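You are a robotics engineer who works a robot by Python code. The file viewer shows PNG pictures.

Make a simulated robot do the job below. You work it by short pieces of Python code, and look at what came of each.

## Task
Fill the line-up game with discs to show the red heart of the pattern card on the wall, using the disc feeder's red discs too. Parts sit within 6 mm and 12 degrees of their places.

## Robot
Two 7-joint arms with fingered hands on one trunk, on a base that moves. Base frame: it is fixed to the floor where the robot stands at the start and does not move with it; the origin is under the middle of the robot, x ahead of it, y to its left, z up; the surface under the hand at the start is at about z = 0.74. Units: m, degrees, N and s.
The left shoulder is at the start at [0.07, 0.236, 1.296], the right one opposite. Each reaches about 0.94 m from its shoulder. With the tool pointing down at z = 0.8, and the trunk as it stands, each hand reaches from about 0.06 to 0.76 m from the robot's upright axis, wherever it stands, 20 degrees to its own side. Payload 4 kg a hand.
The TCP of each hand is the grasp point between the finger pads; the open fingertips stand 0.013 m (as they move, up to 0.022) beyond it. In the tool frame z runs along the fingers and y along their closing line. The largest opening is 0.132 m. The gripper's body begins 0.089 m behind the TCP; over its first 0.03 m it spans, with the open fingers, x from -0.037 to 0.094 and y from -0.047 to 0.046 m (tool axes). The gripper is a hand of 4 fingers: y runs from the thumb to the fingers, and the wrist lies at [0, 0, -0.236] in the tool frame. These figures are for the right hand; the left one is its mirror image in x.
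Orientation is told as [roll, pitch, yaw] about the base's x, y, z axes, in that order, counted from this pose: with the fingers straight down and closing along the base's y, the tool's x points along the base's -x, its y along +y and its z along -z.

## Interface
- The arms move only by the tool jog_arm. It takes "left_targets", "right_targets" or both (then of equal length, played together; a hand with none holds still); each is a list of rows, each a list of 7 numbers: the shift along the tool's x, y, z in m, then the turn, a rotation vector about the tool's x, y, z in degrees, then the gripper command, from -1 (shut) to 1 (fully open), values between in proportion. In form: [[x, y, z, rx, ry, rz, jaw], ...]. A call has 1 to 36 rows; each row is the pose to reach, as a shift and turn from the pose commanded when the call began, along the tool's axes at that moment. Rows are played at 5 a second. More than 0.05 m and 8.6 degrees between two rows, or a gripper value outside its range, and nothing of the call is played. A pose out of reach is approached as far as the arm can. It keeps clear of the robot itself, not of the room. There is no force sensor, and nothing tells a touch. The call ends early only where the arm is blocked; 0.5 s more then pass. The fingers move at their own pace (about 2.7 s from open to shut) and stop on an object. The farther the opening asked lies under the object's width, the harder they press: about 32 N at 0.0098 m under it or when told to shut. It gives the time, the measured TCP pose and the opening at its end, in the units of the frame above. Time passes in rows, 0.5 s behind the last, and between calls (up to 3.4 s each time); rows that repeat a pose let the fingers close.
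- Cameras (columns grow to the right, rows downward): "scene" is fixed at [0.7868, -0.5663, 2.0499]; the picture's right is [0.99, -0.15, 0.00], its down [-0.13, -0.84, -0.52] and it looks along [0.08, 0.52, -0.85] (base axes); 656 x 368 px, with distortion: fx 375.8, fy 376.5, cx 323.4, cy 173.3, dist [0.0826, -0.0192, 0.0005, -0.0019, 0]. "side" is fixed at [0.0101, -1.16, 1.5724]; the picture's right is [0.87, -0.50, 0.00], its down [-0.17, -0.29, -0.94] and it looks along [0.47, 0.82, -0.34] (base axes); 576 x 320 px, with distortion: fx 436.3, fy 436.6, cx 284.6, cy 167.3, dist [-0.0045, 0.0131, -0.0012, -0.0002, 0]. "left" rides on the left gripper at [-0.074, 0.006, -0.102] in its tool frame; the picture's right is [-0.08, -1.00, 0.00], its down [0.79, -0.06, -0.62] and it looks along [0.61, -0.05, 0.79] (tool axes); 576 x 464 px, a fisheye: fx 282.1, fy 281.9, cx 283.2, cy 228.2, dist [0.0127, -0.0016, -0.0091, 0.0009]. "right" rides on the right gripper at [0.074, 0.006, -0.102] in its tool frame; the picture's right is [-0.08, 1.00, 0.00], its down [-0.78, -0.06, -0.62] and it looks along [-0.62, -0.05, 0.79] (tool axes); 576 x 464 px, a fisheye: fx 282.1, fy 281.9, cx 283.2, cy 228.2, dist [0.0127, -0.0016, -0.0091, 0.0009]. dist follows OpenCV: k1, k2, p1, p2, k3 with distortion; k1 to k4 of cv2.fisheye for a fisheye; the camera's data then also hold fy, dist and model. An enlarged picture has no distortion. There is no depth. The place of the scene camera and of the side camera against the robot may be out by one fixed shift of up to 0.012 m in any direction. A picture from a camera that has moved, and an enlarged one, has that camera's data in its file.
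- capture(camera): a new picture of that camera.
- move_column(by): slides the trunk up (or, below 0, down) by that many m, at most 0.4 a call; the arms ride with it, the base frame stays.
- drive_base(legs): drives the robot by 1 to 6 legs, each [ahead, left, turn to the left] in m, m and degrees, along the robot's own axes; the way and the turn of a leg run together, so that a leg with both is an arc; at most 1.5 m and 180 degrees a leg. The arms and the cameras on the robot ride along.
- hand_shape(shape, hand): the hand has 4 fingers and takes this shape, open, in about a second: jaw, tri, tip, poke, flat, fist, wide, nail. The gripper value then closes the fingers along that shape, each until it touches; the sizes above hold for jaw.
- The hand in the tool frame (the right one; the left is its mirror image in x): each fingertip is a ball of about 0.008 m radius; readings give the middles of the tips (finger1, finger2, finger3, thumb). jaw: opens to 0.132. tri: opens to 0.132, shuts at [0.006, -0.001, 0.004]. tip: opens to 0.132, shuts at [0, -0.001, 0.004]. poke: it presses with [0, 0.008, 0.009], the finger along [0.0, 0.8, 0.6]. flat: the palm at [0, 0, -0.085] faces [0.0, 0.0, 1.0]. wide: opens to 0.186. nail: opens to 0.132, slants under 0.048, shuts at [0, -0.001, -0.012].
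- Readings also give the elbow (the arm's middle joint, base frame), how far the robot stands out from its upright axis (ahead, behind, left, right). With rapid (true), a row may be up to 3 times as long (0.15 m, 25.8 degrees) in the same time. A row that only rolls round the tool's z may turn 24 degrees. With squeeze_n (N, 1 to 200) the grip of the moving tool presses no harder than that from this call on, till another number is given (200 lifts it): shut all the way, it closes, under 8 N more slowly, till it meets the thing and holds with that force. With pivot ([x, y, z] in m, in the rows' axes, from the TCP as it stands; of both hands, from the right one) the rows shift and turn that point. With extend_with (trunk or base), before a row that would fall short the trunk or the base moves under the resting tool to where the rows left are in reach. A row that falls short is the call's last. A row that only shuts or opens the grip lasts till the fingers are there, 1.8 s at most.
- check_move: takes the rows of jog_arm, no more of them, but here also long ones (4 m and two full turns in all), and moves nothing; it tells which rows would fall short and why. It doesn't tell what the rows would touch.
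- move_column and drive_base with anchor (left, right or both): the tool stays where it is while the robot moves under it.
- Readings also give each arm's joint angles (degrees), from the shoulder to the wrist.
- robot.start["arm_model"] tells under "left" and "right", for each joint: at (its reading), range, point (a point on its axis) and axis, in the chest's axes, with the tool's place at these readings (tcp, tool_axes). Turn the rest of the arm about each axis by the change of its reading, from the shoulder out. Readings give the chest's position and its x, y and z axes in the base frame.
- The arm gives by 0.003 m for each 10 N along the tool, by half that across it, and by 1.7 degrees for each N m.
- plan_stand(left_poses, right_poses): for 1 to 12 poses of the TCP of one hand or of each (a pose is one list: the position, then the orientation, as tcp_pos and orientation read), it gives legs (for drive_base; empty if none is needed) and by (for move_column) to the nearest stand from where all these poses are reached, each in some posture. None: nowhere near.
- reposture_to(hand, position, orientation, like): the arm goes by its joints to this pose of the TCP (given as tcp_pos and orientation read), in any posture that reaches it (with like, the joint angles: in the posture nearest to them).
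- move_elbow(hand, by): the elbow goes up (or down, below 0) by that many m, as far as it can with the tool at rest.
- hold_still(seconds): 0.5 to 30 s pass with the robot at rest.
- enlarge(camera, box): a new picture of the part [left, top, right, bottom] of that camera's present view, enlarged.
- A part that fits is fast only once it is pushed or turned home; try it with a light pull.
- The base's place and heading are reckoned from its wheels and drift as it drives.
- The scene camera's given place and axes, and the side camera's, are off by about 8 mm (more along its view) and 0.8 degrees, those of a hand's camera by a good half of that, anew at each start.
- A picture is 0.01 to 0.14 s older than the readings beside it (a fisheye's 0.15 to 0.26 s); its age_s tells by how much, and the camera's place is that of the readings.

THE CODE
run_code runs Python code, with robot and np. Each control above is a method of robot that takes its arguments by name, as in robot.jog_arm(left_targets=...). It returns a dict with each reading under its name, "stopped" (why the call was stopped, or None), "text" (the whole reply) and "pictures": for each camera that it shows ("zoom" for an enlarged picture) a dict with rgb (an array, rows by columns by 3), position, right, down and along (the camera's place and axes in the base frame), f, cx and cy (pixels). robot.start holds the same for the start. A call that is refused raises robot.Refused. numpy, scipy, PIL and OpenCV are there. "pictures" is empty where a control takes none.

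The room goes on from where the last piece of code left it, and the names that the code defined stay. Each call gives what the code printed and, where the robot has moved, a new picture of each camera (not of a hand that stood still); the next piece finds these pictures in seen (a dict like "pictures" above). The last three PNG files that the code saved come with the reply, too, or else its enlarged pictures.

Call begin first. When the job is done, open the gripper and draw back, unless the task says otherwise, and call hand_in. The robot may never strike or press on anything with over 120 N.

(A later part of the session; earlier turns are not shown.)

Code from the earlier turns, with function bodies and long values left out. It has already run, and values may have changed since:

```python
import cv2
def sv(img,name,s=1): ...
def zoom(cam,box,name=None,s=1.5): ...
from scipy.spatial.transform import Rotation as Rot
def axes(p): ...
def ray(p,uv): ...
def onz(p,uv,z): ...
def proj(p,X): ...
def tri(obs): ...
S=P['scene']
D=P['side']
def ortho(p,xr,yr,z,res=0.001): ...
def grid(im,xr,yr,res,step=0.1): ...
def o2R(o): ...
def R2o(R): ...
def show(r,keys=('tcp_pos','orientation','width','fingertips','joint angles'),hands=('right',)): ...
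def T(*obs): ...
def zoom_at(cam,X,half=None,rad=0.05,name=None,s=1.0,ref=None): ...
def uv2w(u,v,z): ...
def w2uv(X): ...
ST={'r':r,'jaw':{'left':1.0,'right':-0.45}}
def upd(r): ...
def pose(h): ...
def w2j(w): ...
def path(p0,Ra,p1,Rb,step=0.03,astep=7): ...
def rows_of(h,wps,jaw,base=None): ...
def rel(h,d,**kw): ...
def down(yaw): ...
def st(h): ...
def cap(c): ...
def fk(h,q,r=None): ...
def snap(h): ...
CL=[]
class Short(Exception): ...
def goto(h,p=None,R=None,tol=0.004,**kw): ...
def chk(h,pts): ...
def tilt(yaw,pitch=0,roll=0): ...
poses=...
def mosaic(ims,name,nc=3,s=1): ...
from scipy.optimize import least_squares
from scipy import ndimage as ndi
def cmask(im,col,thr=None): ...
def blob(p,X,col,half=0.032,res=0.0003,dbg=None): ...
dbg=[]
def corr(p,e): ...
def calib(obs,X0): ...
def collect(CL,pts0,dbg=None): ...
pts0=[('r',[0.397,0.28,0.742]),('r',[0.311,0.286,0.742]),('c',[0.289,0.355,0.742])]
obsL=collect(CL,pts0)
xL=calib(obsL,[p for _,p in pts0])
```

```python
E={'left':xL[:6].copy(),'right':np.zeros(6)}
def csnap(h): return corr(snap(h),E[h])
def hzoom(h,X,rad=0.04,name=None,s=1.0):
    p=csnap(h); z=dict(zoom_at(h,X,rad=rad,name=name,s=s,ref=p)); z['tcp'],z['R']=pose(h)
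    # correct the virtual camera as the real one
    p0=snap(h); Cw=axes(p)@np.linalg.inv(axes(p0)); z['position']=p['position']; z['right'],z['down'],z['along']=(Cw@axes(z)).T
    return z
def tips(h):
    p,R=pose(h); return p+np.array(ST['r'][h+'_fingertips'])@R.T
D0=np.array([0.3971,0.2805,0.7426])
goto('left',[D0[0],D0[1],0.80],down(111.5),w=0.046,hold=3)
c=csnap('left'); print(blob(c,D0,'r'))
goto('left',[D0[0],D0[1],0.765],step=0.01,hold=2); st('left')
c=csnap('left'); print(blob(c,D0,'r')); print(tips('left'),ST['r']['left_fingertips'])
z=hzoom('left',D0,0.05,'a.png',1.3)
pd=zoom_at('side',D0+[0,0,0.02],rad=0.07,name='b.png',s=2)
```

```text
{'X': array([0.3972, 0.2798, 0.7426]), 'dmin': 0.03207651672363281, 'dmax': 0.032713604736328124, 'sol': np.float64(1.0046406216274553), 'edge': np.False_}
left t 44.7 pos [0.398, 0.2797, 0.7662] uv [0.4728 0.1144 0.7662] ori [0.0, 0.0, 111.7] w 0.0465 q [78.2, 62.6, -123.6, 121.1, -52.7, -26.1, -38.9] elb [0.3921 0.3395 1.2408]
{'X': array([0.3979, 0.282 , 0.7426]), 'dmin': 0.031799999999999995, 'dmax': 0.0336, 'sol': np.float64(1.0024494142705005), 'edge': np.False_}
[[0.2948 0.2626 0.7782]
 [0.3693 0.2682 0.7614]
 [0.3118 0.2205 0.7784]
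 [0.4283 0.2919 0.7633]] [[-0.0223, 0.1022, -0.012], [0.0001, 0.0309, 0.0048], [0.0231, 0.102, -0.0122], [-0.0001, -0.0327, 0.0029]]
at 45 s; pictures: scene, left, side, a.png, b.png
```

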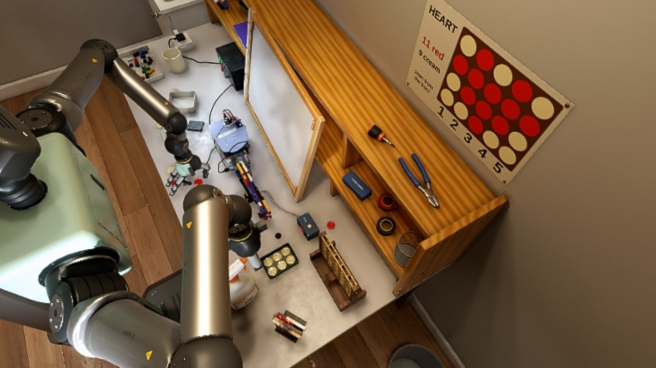

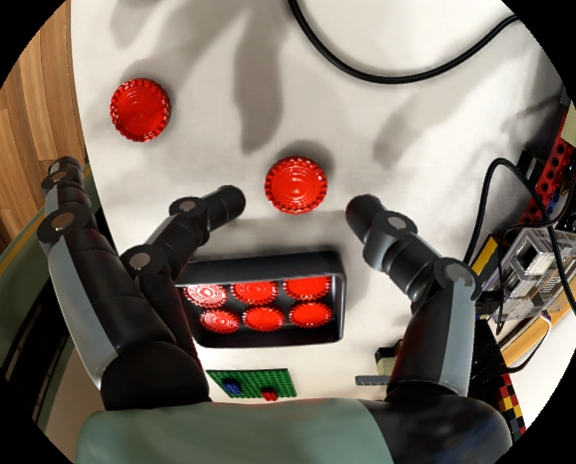

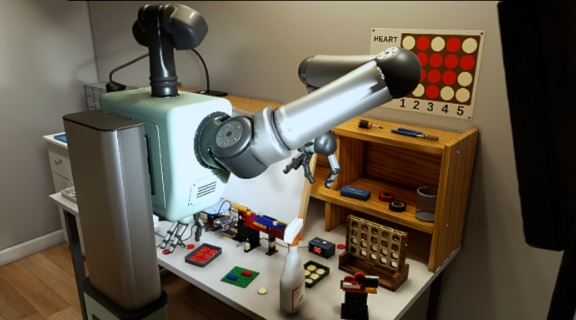

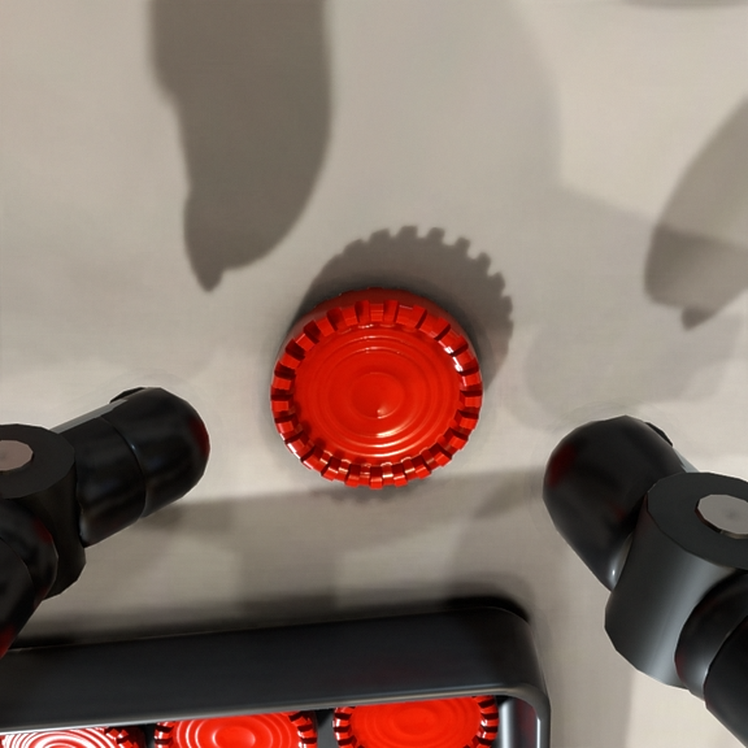

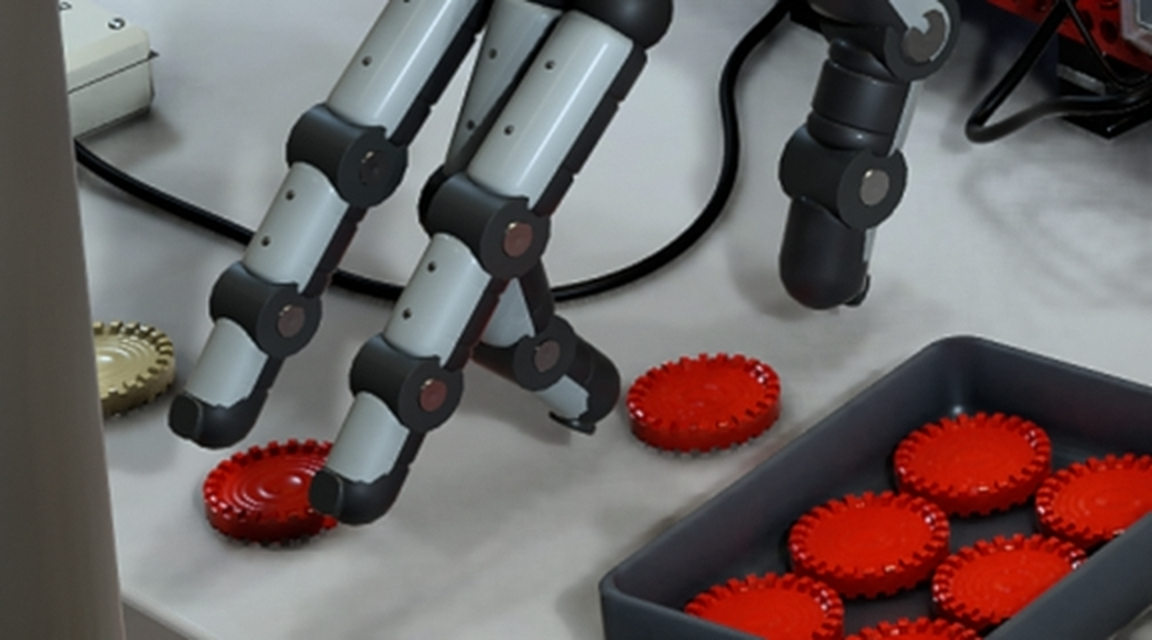

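```python
goto('left',[D0[0],D0[1]+0.0005,0.759],step=0.005,hold=2); st('left')
def raw(h,d,rv=(0,0,0),n=1,hold=1,w=None,**kw):
    if w is not None: ST['jaw'][h]=w2j(w)
    R=pose(h)[1]; dl=R.T@np.array(d,float)
    rows=[list(map(float,dl*k/n))+list(map(float,np.array(rv)*k/n))+[ST['jaw'][h]] for k in range(1,n+1)]
    return upd(robot.jog_arm(**{h+'_targets':rows+[rows[-1]]*hold},**kw))
ims=[]
zc=0.759
for k in range(4):
    raw('left',[0,0,-0.002]); zc-=0.002
    print(round(zc,4),ST['r']['left_tcp_pos'],ST['r']['left_width'],ST['r']['left_fingertips'][1],ST['r']['left_fingertips'][3])
    ims.append(zoom_at('side',D0+[0,0,0.005],rad=0.04,ref=D)['rgb'])
mosaic(ims,'a.png',2,1.2)
z=hzoom('left',D0,0.04,'b.png',1.3)
```

```text
left t 45.6 pos [0.3971, 0.2804, 0.7591] uv [0.4722 0.1154 0.7591] ori [0.0, 0.0, 111.7] w 0.0465 q [77.2, 62.3, -123.7, 120.0, -51.4, -26.3, -40.0] elb [0.3939 0.3373 1.2371]
0.757 [0.3974, 0.2812, 0.7583] 0.0465 [0.0001, 0.0309, 0.0048] [-0.0001, -0.0327, 0.0029]
0.755 [0.3968, 0.2805, 0.7543] 0.0465 [0.0001, 0.0309, 0.0048] [-0.0001, -0.0327, 0.0029]
0.753 [0.3965, 0.2802, 0.7539] 0.0466 [0.0001, 0.0309, 0.0048] [-0.0001, -0.0327, 0.0029]
0.751 [0.3971, 0.2804, 0.7539] 0.0466 [0.0001, 0.0309, 0.0048] [0.0004, -0.0319, 0.0043]
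at 48 s; pictures: scene, left, side, a.png, b.png
```

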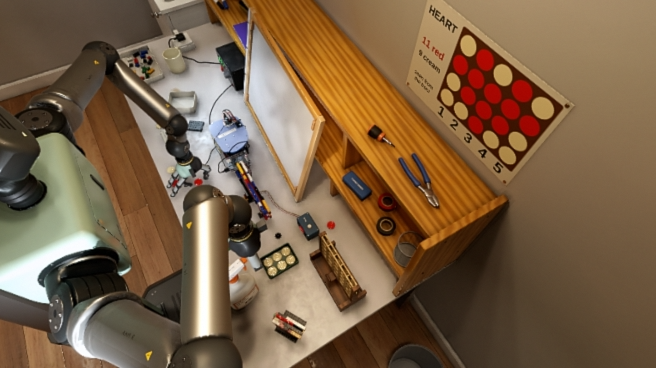

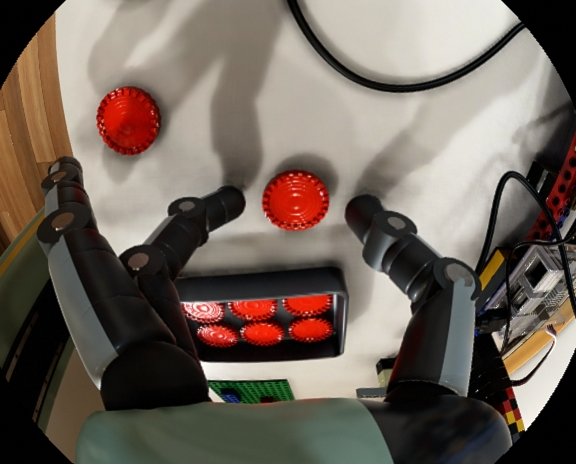

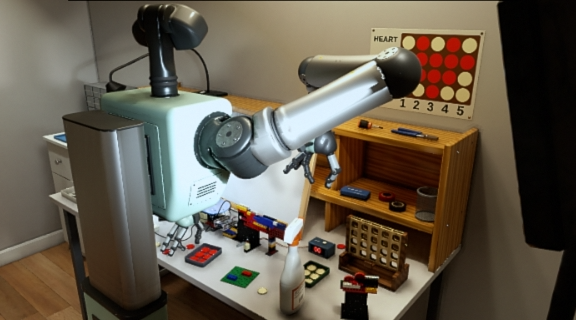

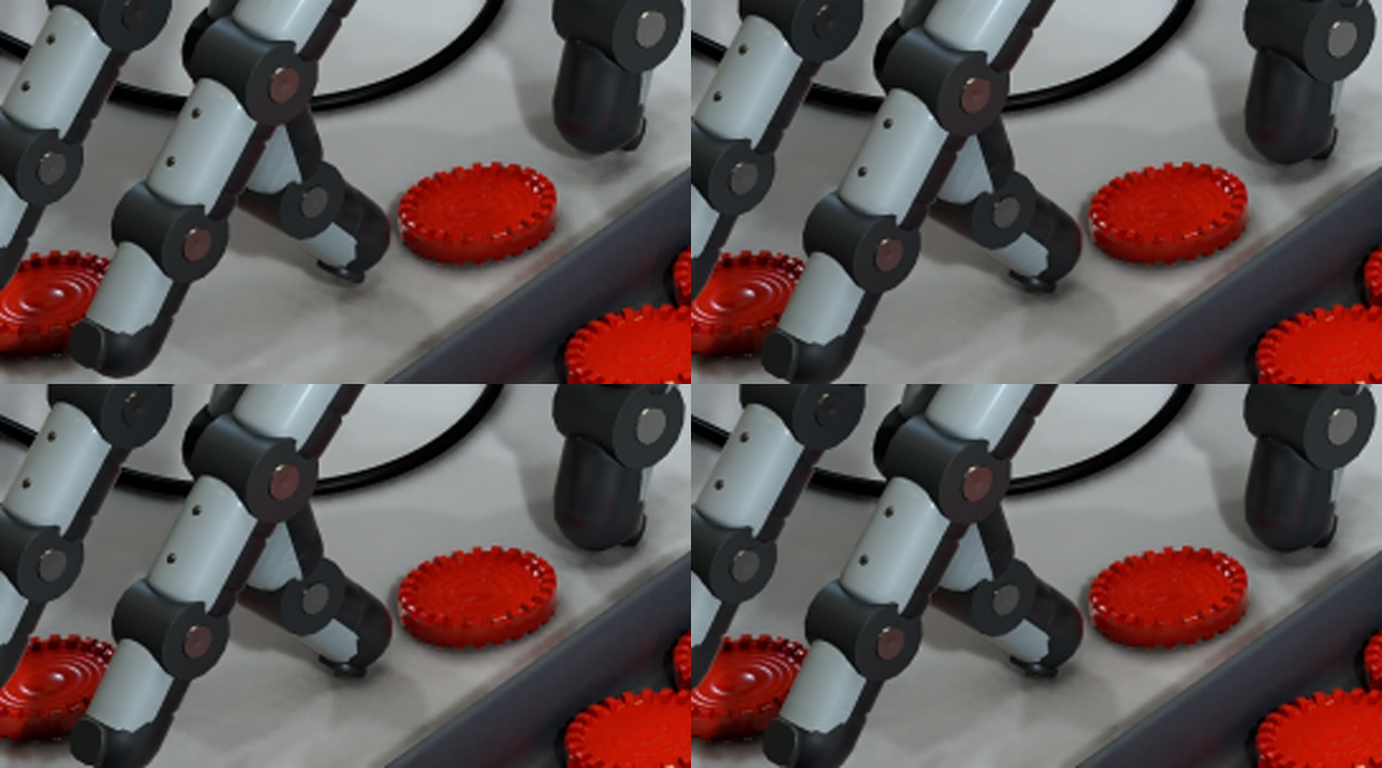

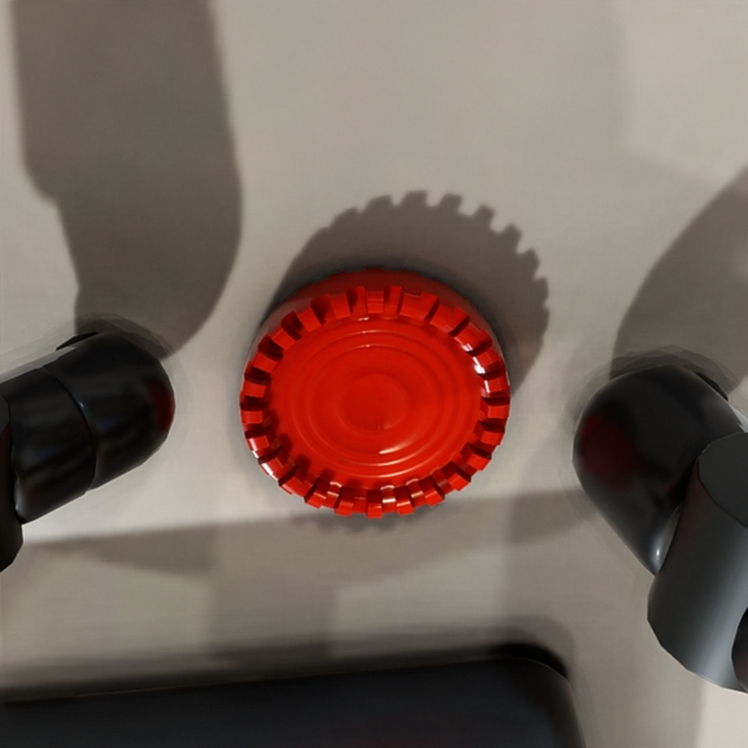

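```python
raw('left',[0,0,0.0032]); st('left')
ims=[];ims2=[]
def both(X,h='left',rad=0.04):
    ims.append(zoom_at('side',X,rad=rad,ref=D)['rgb']); ims2.append(hzoom(h,X,rad)['rgb'])
r=raw('left',[0,0,0],w=0.0,hold=4,squeeze_n=6); print(r['left_tcp_pos'],r['left_width'],r['left_fingertips']); both(D0)
r=raw('left',[0,0,0.02],n=4,hold=1); print(r['left_tcp_pos'],r['left_width'],r['left_fingertips']); both(D0+[0,0,0.02])
r=upd(robot.hold_still(seconds=10)); print(r['left_tcp_pos'],r['left_width'],r['left_fingertips']); both(D0+[0,0,0.02])
mosaic(ims,'a.png',3,1);mosaic(ims2,'b.png',3,1)
```

```text
left t 48.7 pos [0.3972, 0.2804, 0.7545] uv [0.4723 0.1153 0.7545] ori [0.0, 0.0, 111.7] w 0.0439 q [76.6, 62.0, -123.6, 119.5, -50.9, -26.5, -40.3] elb [0.396  0.3356 1.234 ]
[0.3968, 0.2801, 0.7547] 0.0238 [[-0.0234, 0.095, -0.0068], [-0.0002, 0.0174, 0.0036], [0.0228, 0.0958, -0.0061], [-0.0007, -0.0189, 0.0019]]
[0.3961, 0.2816, 0.7733] 0.0203 [[-0.0229, 0.0855, 0.0007], [0.0003, 0.0154, 0.0043], [0.0234, 0.0852, 0.0017], [0.0001, -0.0195, 0.0031]]
[0.3961, 0.2817, 0.7731] 0.0203 [[-0.0227, 0.0783, 0.0027], [0.0001, 0.0167, 0.0046], [0.023, 0.0786, 0.0027], [-0.0003, -0.0186, 0.0024]]
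at 61 s; pictures: scene, left, side, a.png, b.png
```

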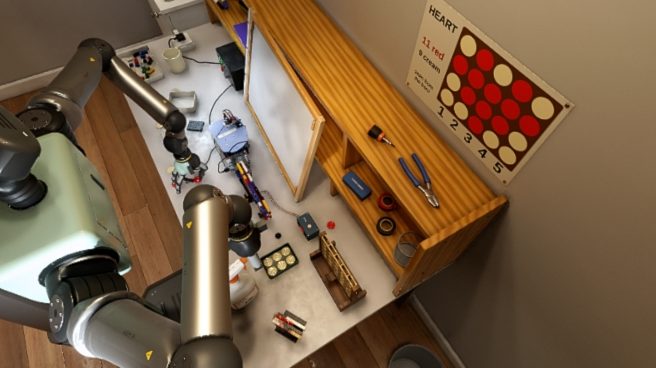

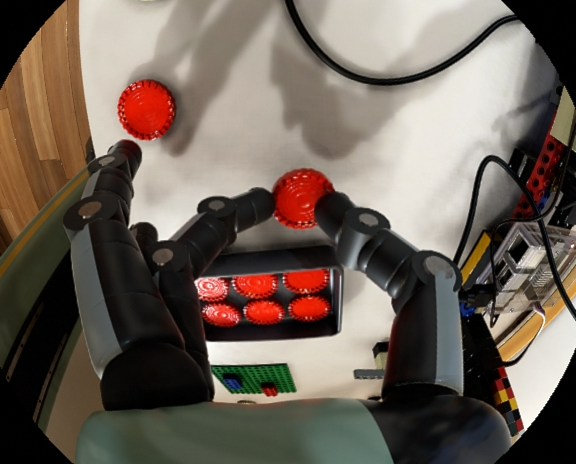

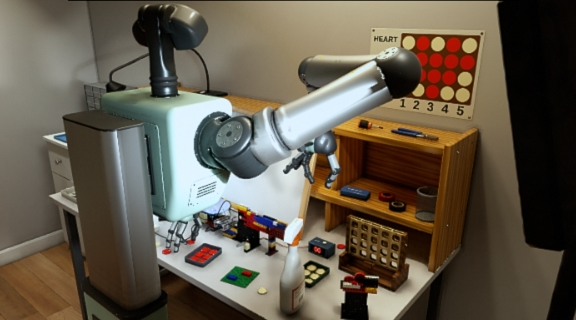

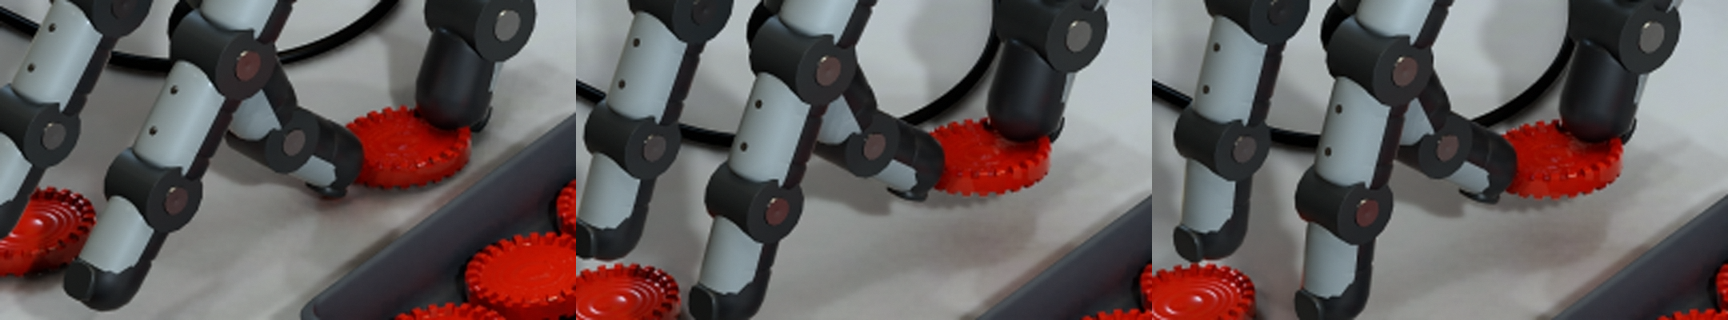

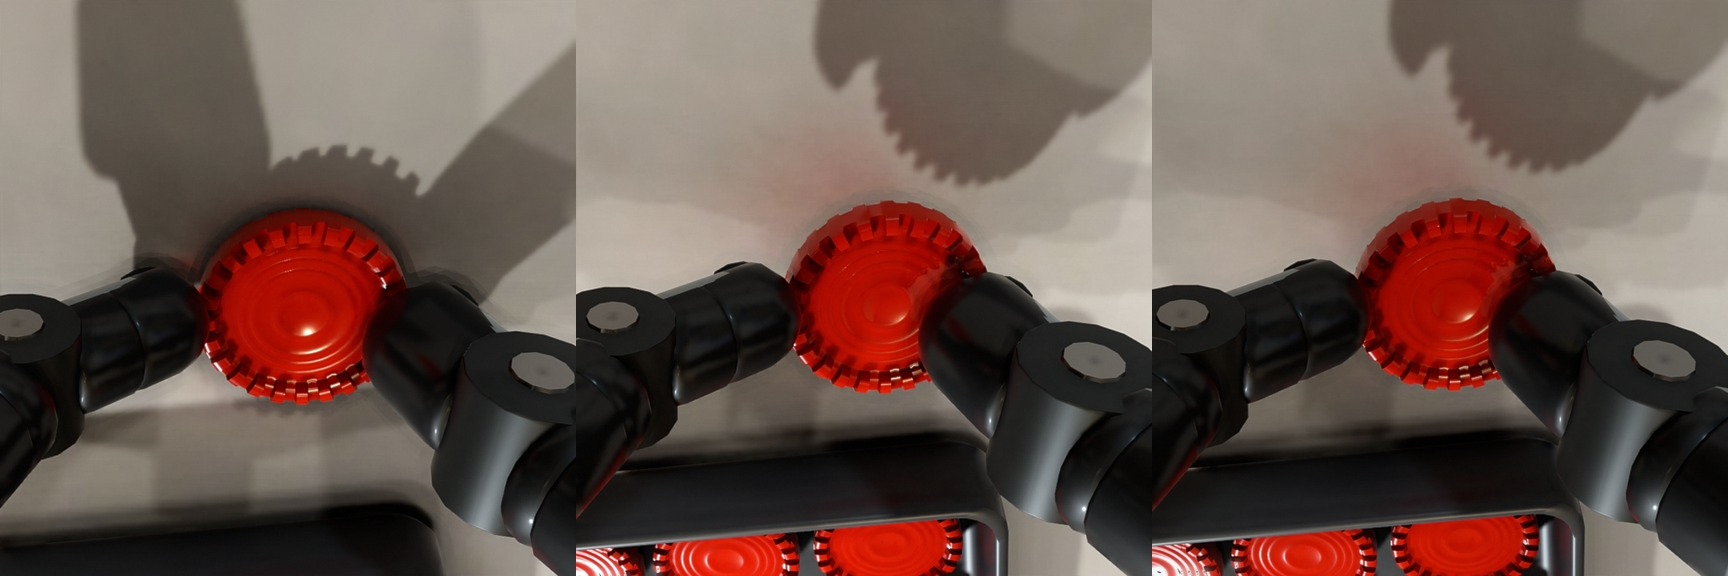

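```python
goto('left',[0.3961,0.2817,0.7575],step=0.006)
raw('left',[0,0,0],w=0.046,hold=4)
goto('left',[0.3961,0.2817,0.80],step=0.015)
upd(robot.hand_shape(shape='nail',hand='left'))
goto('left',[0.3961,0.2817,0.79],down(130),w=0.044,hold=5)
c=csnap('left'); b_=blob(c,[D0[0],D0[1],0.7438],'r'); print(b_); D0=b_['X']
goto('left',[D0[0],D0[1],0.750],step=0.01,hold=2); st('left'); print(ST['r']['left_fingertips'])
ims=[];ims2=[]; both(D0)
goto('left',[D0[0],D0[1],0.744],step=0.01,hold=1); zc=0.744
for k in range(4):
    raw('left',[0,0,-0.002]); zc-=0.002
    print(round(zc,4),ST['r']['left_tcp_pos'],ST['r']['left_width'],ST['r']['left_fingertips'])
    if k in(1,3): both(D0)
mosaic(ims,'a.png',3,1);mosaic(ims2,'b.png',3,1)
```

```text
{'X': array([0.413 , 0.2872, 0.7438]), 'dmin': 0.0312, 'dmax': 0.0327, 'sol': np.float64(1.0059242350127724), 'edge': np.False_}
left t 70.4 pos [0.4138, 0.2881, 0.7495] uv [0.4906 0.1164 0.7495] ori [0.1, 0.2, 129.9] w 0.0414 q [75.8, 61.0, -121.3, 116.8, -51.7, -24.6, -22.8] elb [0.4005 0.3324 1.2286]
[[-0.0223, 0.102, -0.0119], [-0.0001, 0.0292, -0.0116], [0.0229, 0.1022, -0.0125], [-0.0006, -0.0311, -0.0124]]
0.742 [0.4133, 0.2868, 0.7432] 0.0414 [[-0.0223, 0.102, -0.0119], [-0.0001, 0.0292, -0.0116], [0.0229, 0.1022, -0.0125], [-0.0006, -0.0311, -0.0124]]
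0.74 [0.4133, 0.2856, 0.7409] 0.0414 [[-0.0223, 0.102, -0.0119], [-0.0001, 0.0292, -0.0116], [0.0229, 0.1022, -0.0125], [-0.0006, -0.0311, -0.0124]]
0.738 [0.4143, 0.2853, 0.7383] 0.0414 [[-0.0223, 0.102, -0.0119], [-0.0001, 0.0292, -0.0116], [0.0229, 0.1022, -0.0125], [-0.0006, -0.0311, -0.0124]]
0.736 [0.4136, 0.2856, 0.7376] 0.0427 [[-0.0223, 0.102, -0.0119], [-0.0005, 0.0302, -0.0112], [0.0229, 0.1022, -0.0125], [0.0, -0.0307, -0.0131]]
at 74 s; pictures: scene, left, side, a.png, b.png
```

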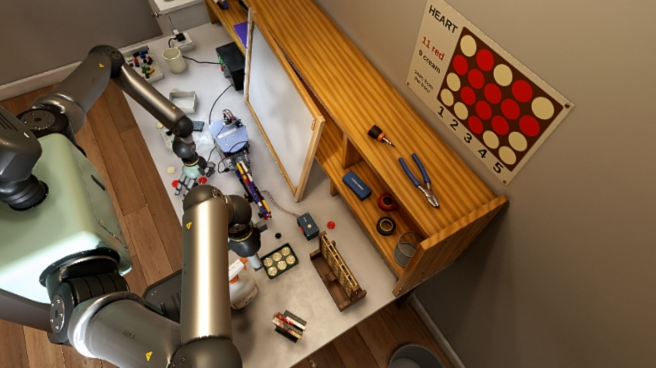

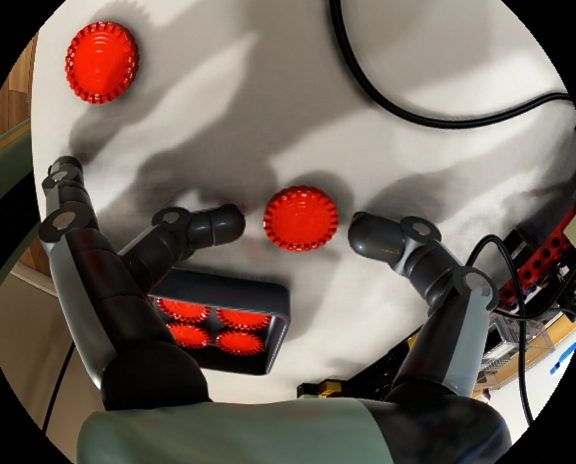

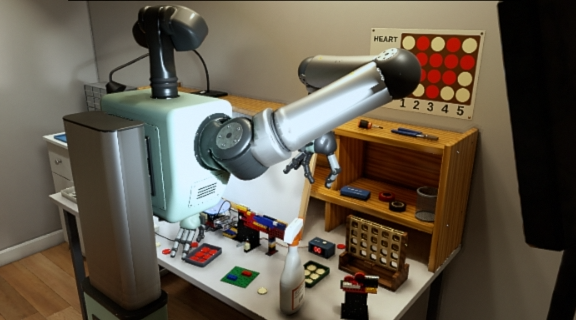

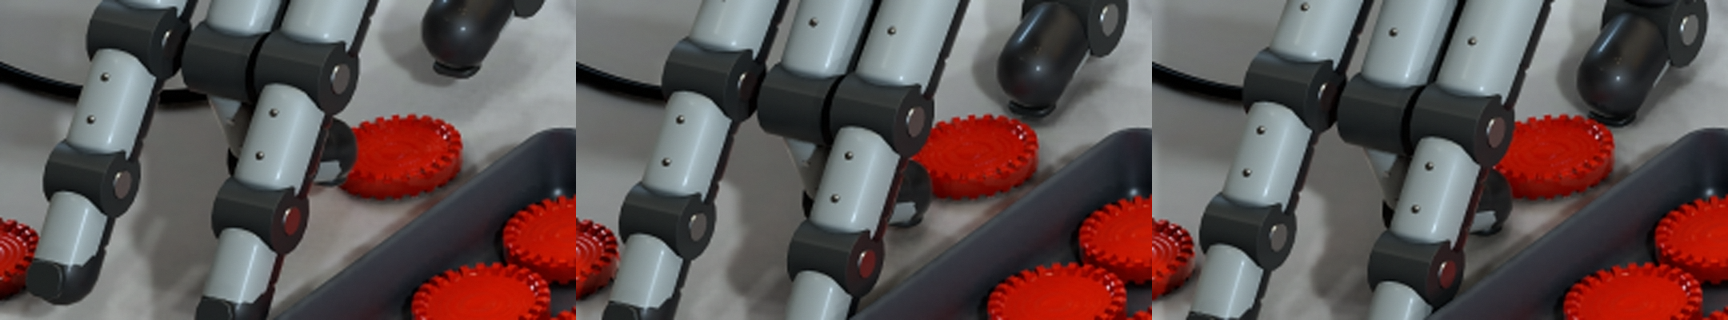

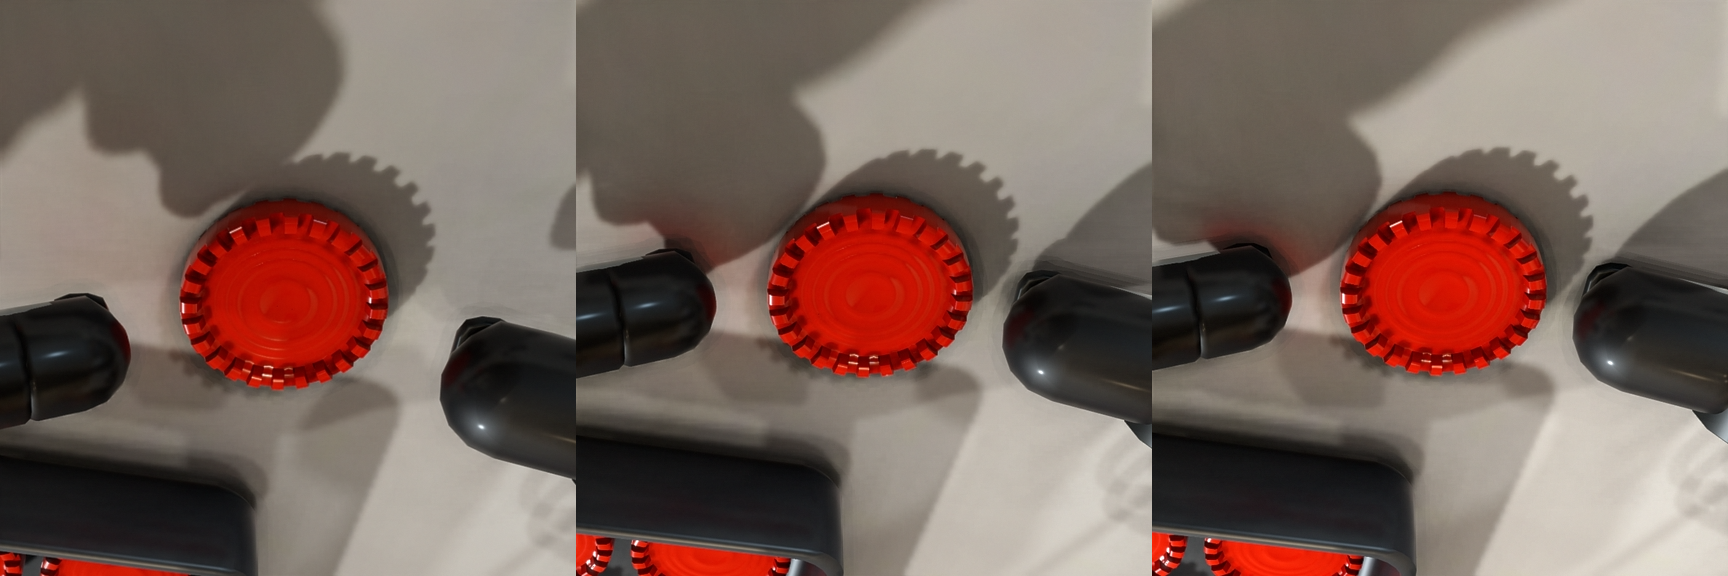

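```python
raw('left',[0,0,0.0017]); st('left')
ims=[];ims2=[]
r=raw('left',[0,0,0],w=0.018,hold=4,squeeze_n=5); print(r['left_tcp_pos'],r['left_width'],r['left_fingertips']); both(D0)
r=raw('left',[0,0,0.024],n=3,hold=1); print(r['left_tcp_pos'],r['left_width'],r['left_fingertips']); both(D0+[0,0,0.024])
r=upd(robot.hold_still(seconds=10)); print(r['left_tcp_pos'],r['left_width'],r['left_fingertips']); both(D0+[0,0,0.024])
mosaic(ims,'a.png',3,1);mosaic(ims2,'b.png',3,1)
```

```text
left t 74.4 pos [0.413, 0.2863, 0.7369] uv [0.4892 0.115  0.7369] ori [0.1, 0.2, 129.9] w 0.0429 q [74.1, 60.1, -121.4, 115.1, -49.9, -25.0, -23.9] elb [0.4027 0.3319 1.2224]
[0.4135, 0.2856, 0.7393] 0.0267 [[-0.023, 0.0948, -0.0052], [-0.0004, 0.021, -0.0106], [0.0233, 0.0945, -0.006], [0.0002, -0.0229, -0.0124]]
[0.4131, 0.2876, 0.7624] 0.0266 [[-0.0231, 0.0912, -0.0026], [-0.0004, 0.021, -0.0106], [0.0223, 0.092, -0.0029], [0.0002, -0.0229, -0.0124]]
[0.4133, 0.2877, 0.7622] 0.0264 [[-0.0231, 0.0912, -0.0026], [-0.0004, 0.021, -0.0106], [0.0223, 0.092, -0.0029], [0.0002, -0.0232, -0.0129]]
at 87 s; pictures: scene, left, side, a.png, b.png
```

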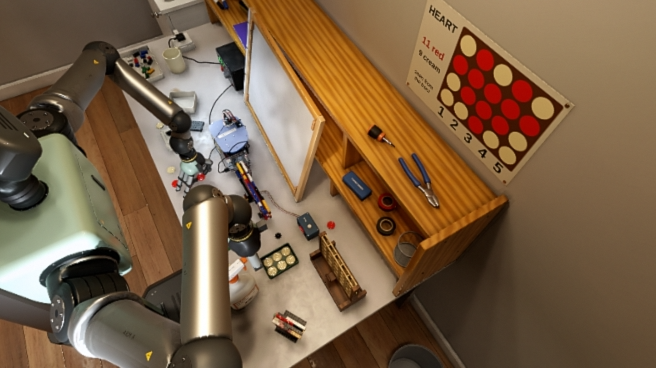

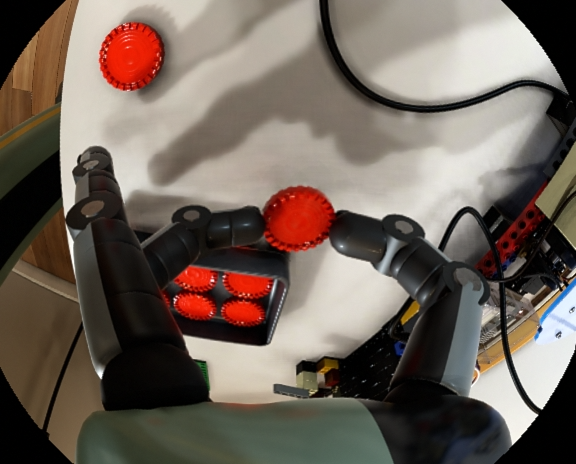

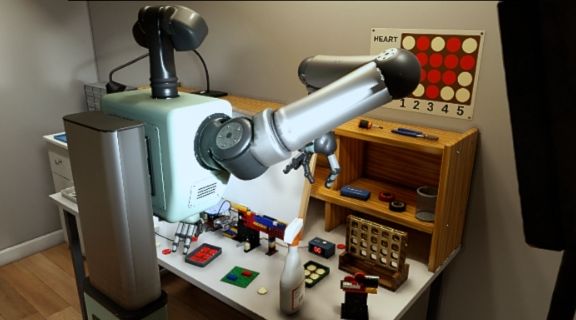

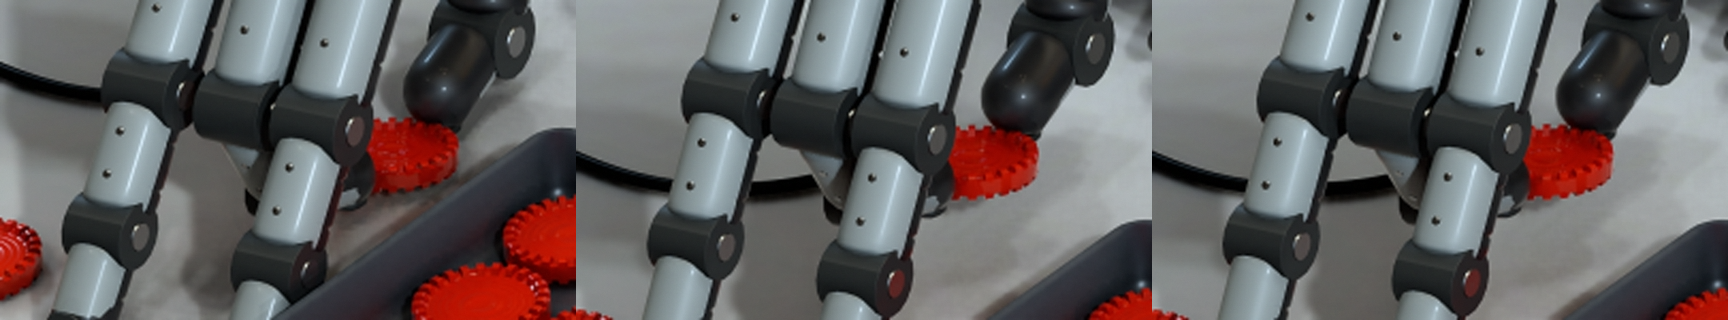

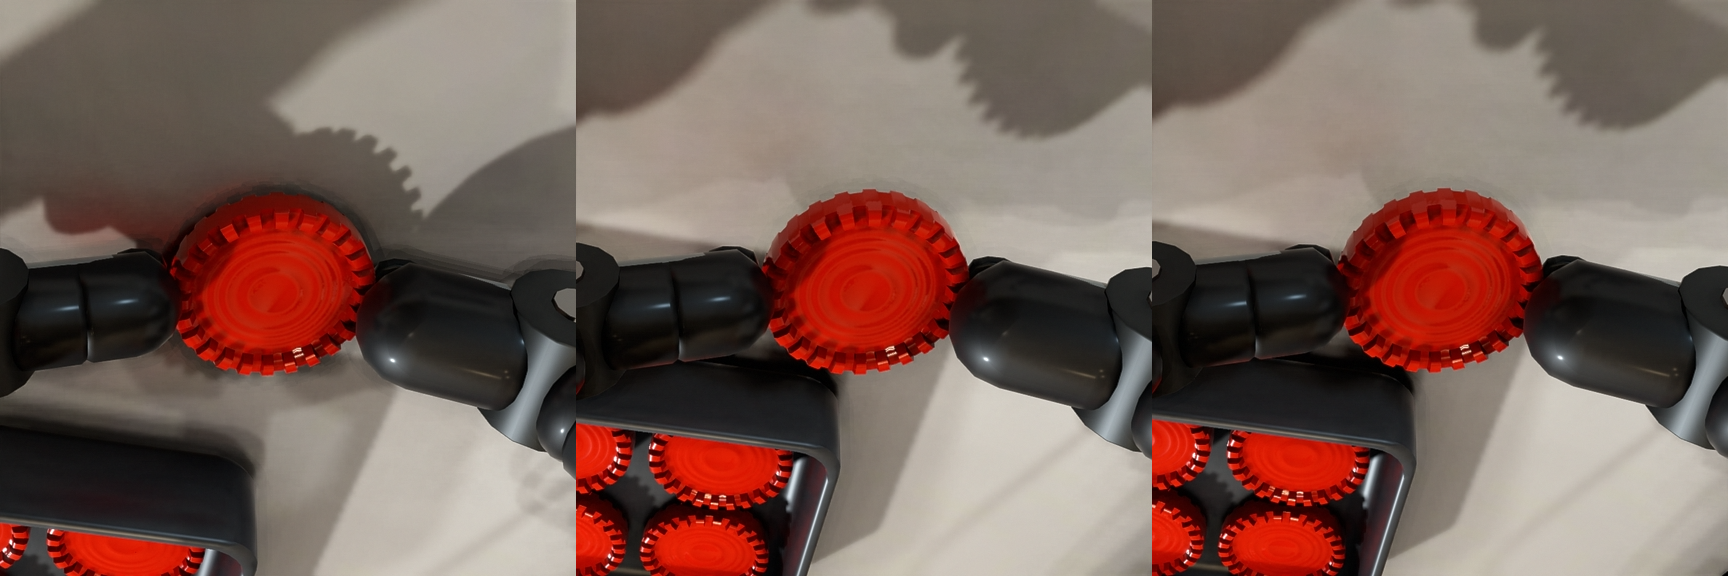

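```python
goto('left',[0.413,0.288,0.80],step=0.015)
OFF=np.array([-0.013,0.017,0])
for n,ua,ub in [('hutch top FR',(421,243),(447,147)),('hutch top BR',(507,200),(478,131)),('hutch bottom FR',(394,295),(431,272)),('wb top R',(324,121),(320,126)),('wb bot R',(297,202),(303,240))]:
    X,e=tri([(S,ua),(D,ub)]); print(n,w2uv(X+OFF),e)
for n,X in [('d12',[0.8754,-0.1503,0.9239]),('d45',[0.9158,-0.2523,0.9216]),('nozzle',[0.6215,-0.1823,1.0047]),('bottleback',[0.5522,-0.227,0.9978]),('feeder green',[0.6815,-0.3105,0.8492]),('feeder end',[0.7642,-0.3646,0.8647]),('cream tray',[0.70,-0.107,0.75]),('red by counter',[0.9068,-0.0087,0.745])]: print(n,w2uv(np.array(X)+OFF))
st('right')
poses=[(uv2w(0.66,-0.42,1.06),down(21.5)),(uv2w(0.68,-0.42,1.02),down(66)),(uv2w(0.70,-0.44,1.0),down(111.5)),(uv2w(0.70,-0.38,1.0),down(156)),(uv2w(0.68,-0.36,1.02),down(201))]
print(chk('right',poses))
```

```text
hutch top FR [ 0.8961 -0.6355  1.1806] [0.0123, 0.0123]
hutch top BR [ 1.1587 -0.652   1.1791] [0.0124, 0.0124]
hutch bottom FR [ 0.8913 -0.6434  0.7363] [0.0074, 0.0074]
wb top R [ 0.8845 -0.1795  1.1774] [0.0039, 0.0039]
wb bot R [ 0.7715 -0.1818  0.7561] [0.013, 0.013]
d12 [ 0.7535 -0.4401  0.9239]
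d45 [ 0.7537 -0.5498  0.9216]
nozzle [ 0.5056 -0.3768  1.0047]
bottleback [ 0.4247 -0.393   0.9978]
feeder green [ 0.5144 -0.5181  0.8492]
feeder end [ 0.5715 -0.5987  0.8647]
cream tray [ 0.6062 -0.3355  0.75  ]
red by counter [ 0.8346 -0.3199  0.745 ]
right t 88.2 pos [0.6456, -0.1995, 1.1243] uv [ 0.5276 -0.4222  1.1243] ori [0.0, 0.1, 21.8] w 0.0355 q [135.8, 51.7, -112.7, 136.4, -80.2, 29.2, 81.6] elb [ 0.399  -0.6858  1.4567]
every row is in reach
right fingertips at the last pose, as now bent (base frame): [[0.823, -0.174, 1.03], [0.775, -0.111, 1.013], [0.78, -0.19, 1.03], [0.755, -0.06, 1.014]]
at 88 s; pictures: scene, left, side
```

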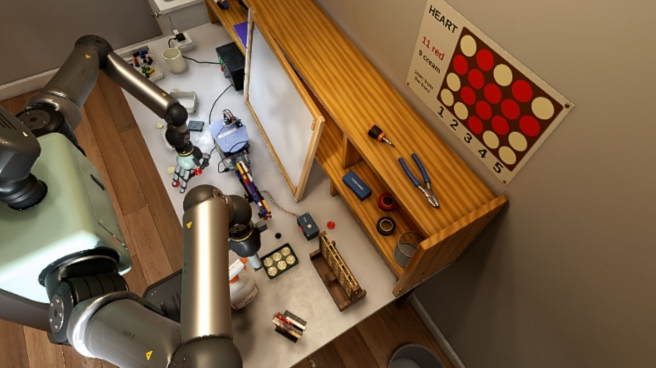

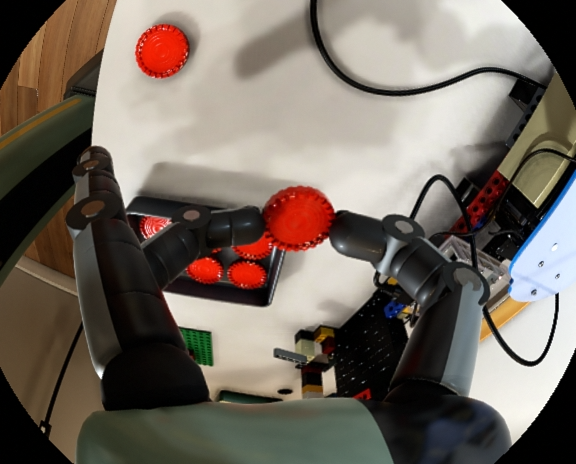

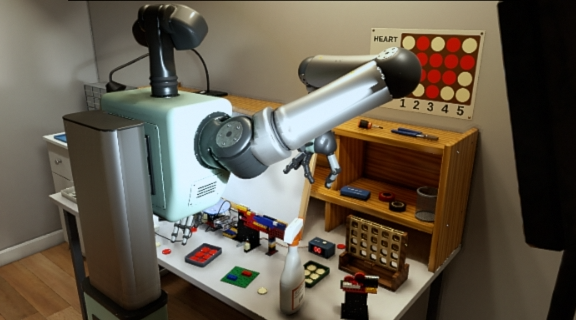

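```python
GC=uv2w(0.7536,-0.495,0.922)
CR=[];ZR=[]
poses=[(uv2w(0.66,-0.45,1.08),down(21.5)),(uv2w(0.76,-0.495,0.99),down(21.5)),(uv2w(0.75,-0.47,0.98),down(66)),(uv2w(0.753,-0.47,0.975),down(111.5)),(uv2w(0.753,-0.42,1.0),tilt(111.5,0,0)),(uv2w(0.72,-0.50,0.98),down(156)),(uv2w(0.71,-0.495,0.98),down(201))]
tx=chk('right',poses);print(tx)
if 'short' not in tx:
  for p,R in poses:
    goto('right',p,R,w=0.11,hold=2); st('right'); CR.append(snap('right')); ZR.append(hzoom('right',GC,0.095))
mosaic([c['rgb'] for c in CR],'a.png',4,0.7)
mosaic([c['rgb'] for c in ZR],'b.png',3,1)
```

```text
every row is in reach
right fingertips at the last pose, as now bent (base frame): [[0.901, -0.288, 0.99], [0.852, -0.225, 0.973], [0.858, -0.305, 0.99], [0.833, -0.175, 0.974]]
right t 90.7 pos [0.7798, -0.1788, 1.0788] uv [ 0.66   -0.4522  1.0788] ori [0.0, 0.1, 21.8] w 0.1098 q [130.0, 41.8, -128.2, 109.5, -71.6, 23.9, 61.8] elb [ 0.4478 -0.6403  1.4548]
right t 92.5 pos [0.8881, -0.1807, 0.991] uv [ 0.7601 -0.4936  0.991 ] ori [0.0, 0.3, 21.4] w 0.1098 q [112.8, 35.4, -128.8, 82.2, -67.4, 21.5, 45.4] elb [ 0.505  -0.6081  1.3893]
right t 94.4 pos [0.8711, -0.1623, 0.9783] uv [ 0.751  -0.4703  0.9783] ori [-0.3, -0.2, 65.7] w 0.11 q [111.3, 35.4, -126.6, 86.2, -66.9, 18.2, 5.3] elb [ 0.5055 -0.6078  1.3849]
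right t 96.3 pos [0.8724, -0.1613, 0.9752] uv [ 0.7526 -0.4698  0.9752] ori [0.1, 0.1, 111.8] w 0.11 q [110.7, 34.7, -126.6, 84.9, -66.9, 18.8, -41.3] elb [ 0.5115 -0.6062  1.3828]
right t 97.6 pos [0.8536, -0.1167, 0.9993] uv [ 0.7514 -0.4214  0.9993] ori [0.1, 0.1, 111.2] w 0.11 q [111.6, 30.3, -123.0, 85.7, -69.7, 20.0, -35.8] elb [ 0.5224 -0.5775  1.3903]
right t 99.6 pos [0.8536, -0.1993, 0.9803] uv [ 0.7212 -0.4983  0.9803] ori [-0.1, 0.1, 156.0] w 0.11 q [113.1, 42.2, -126.3, 92.8, -68.5, 15.7, -86.0] elb [ 0.4816 -0.6452  1.3835]
right t 101.4 pos [0.8418, -0.2016, 0.9792] uv [ 0.7093 -0.4961  0.9792] ori [-0.4, -0.1, -158.7] w 0.11 q [114.5, 42.7, -128.4, 95.5, -66.9, 15.8, -129.3] elb [ 0.4799 -0.6484  1.3916]
at 101 s; pictures: scene, right, side, a.png, b.png
```

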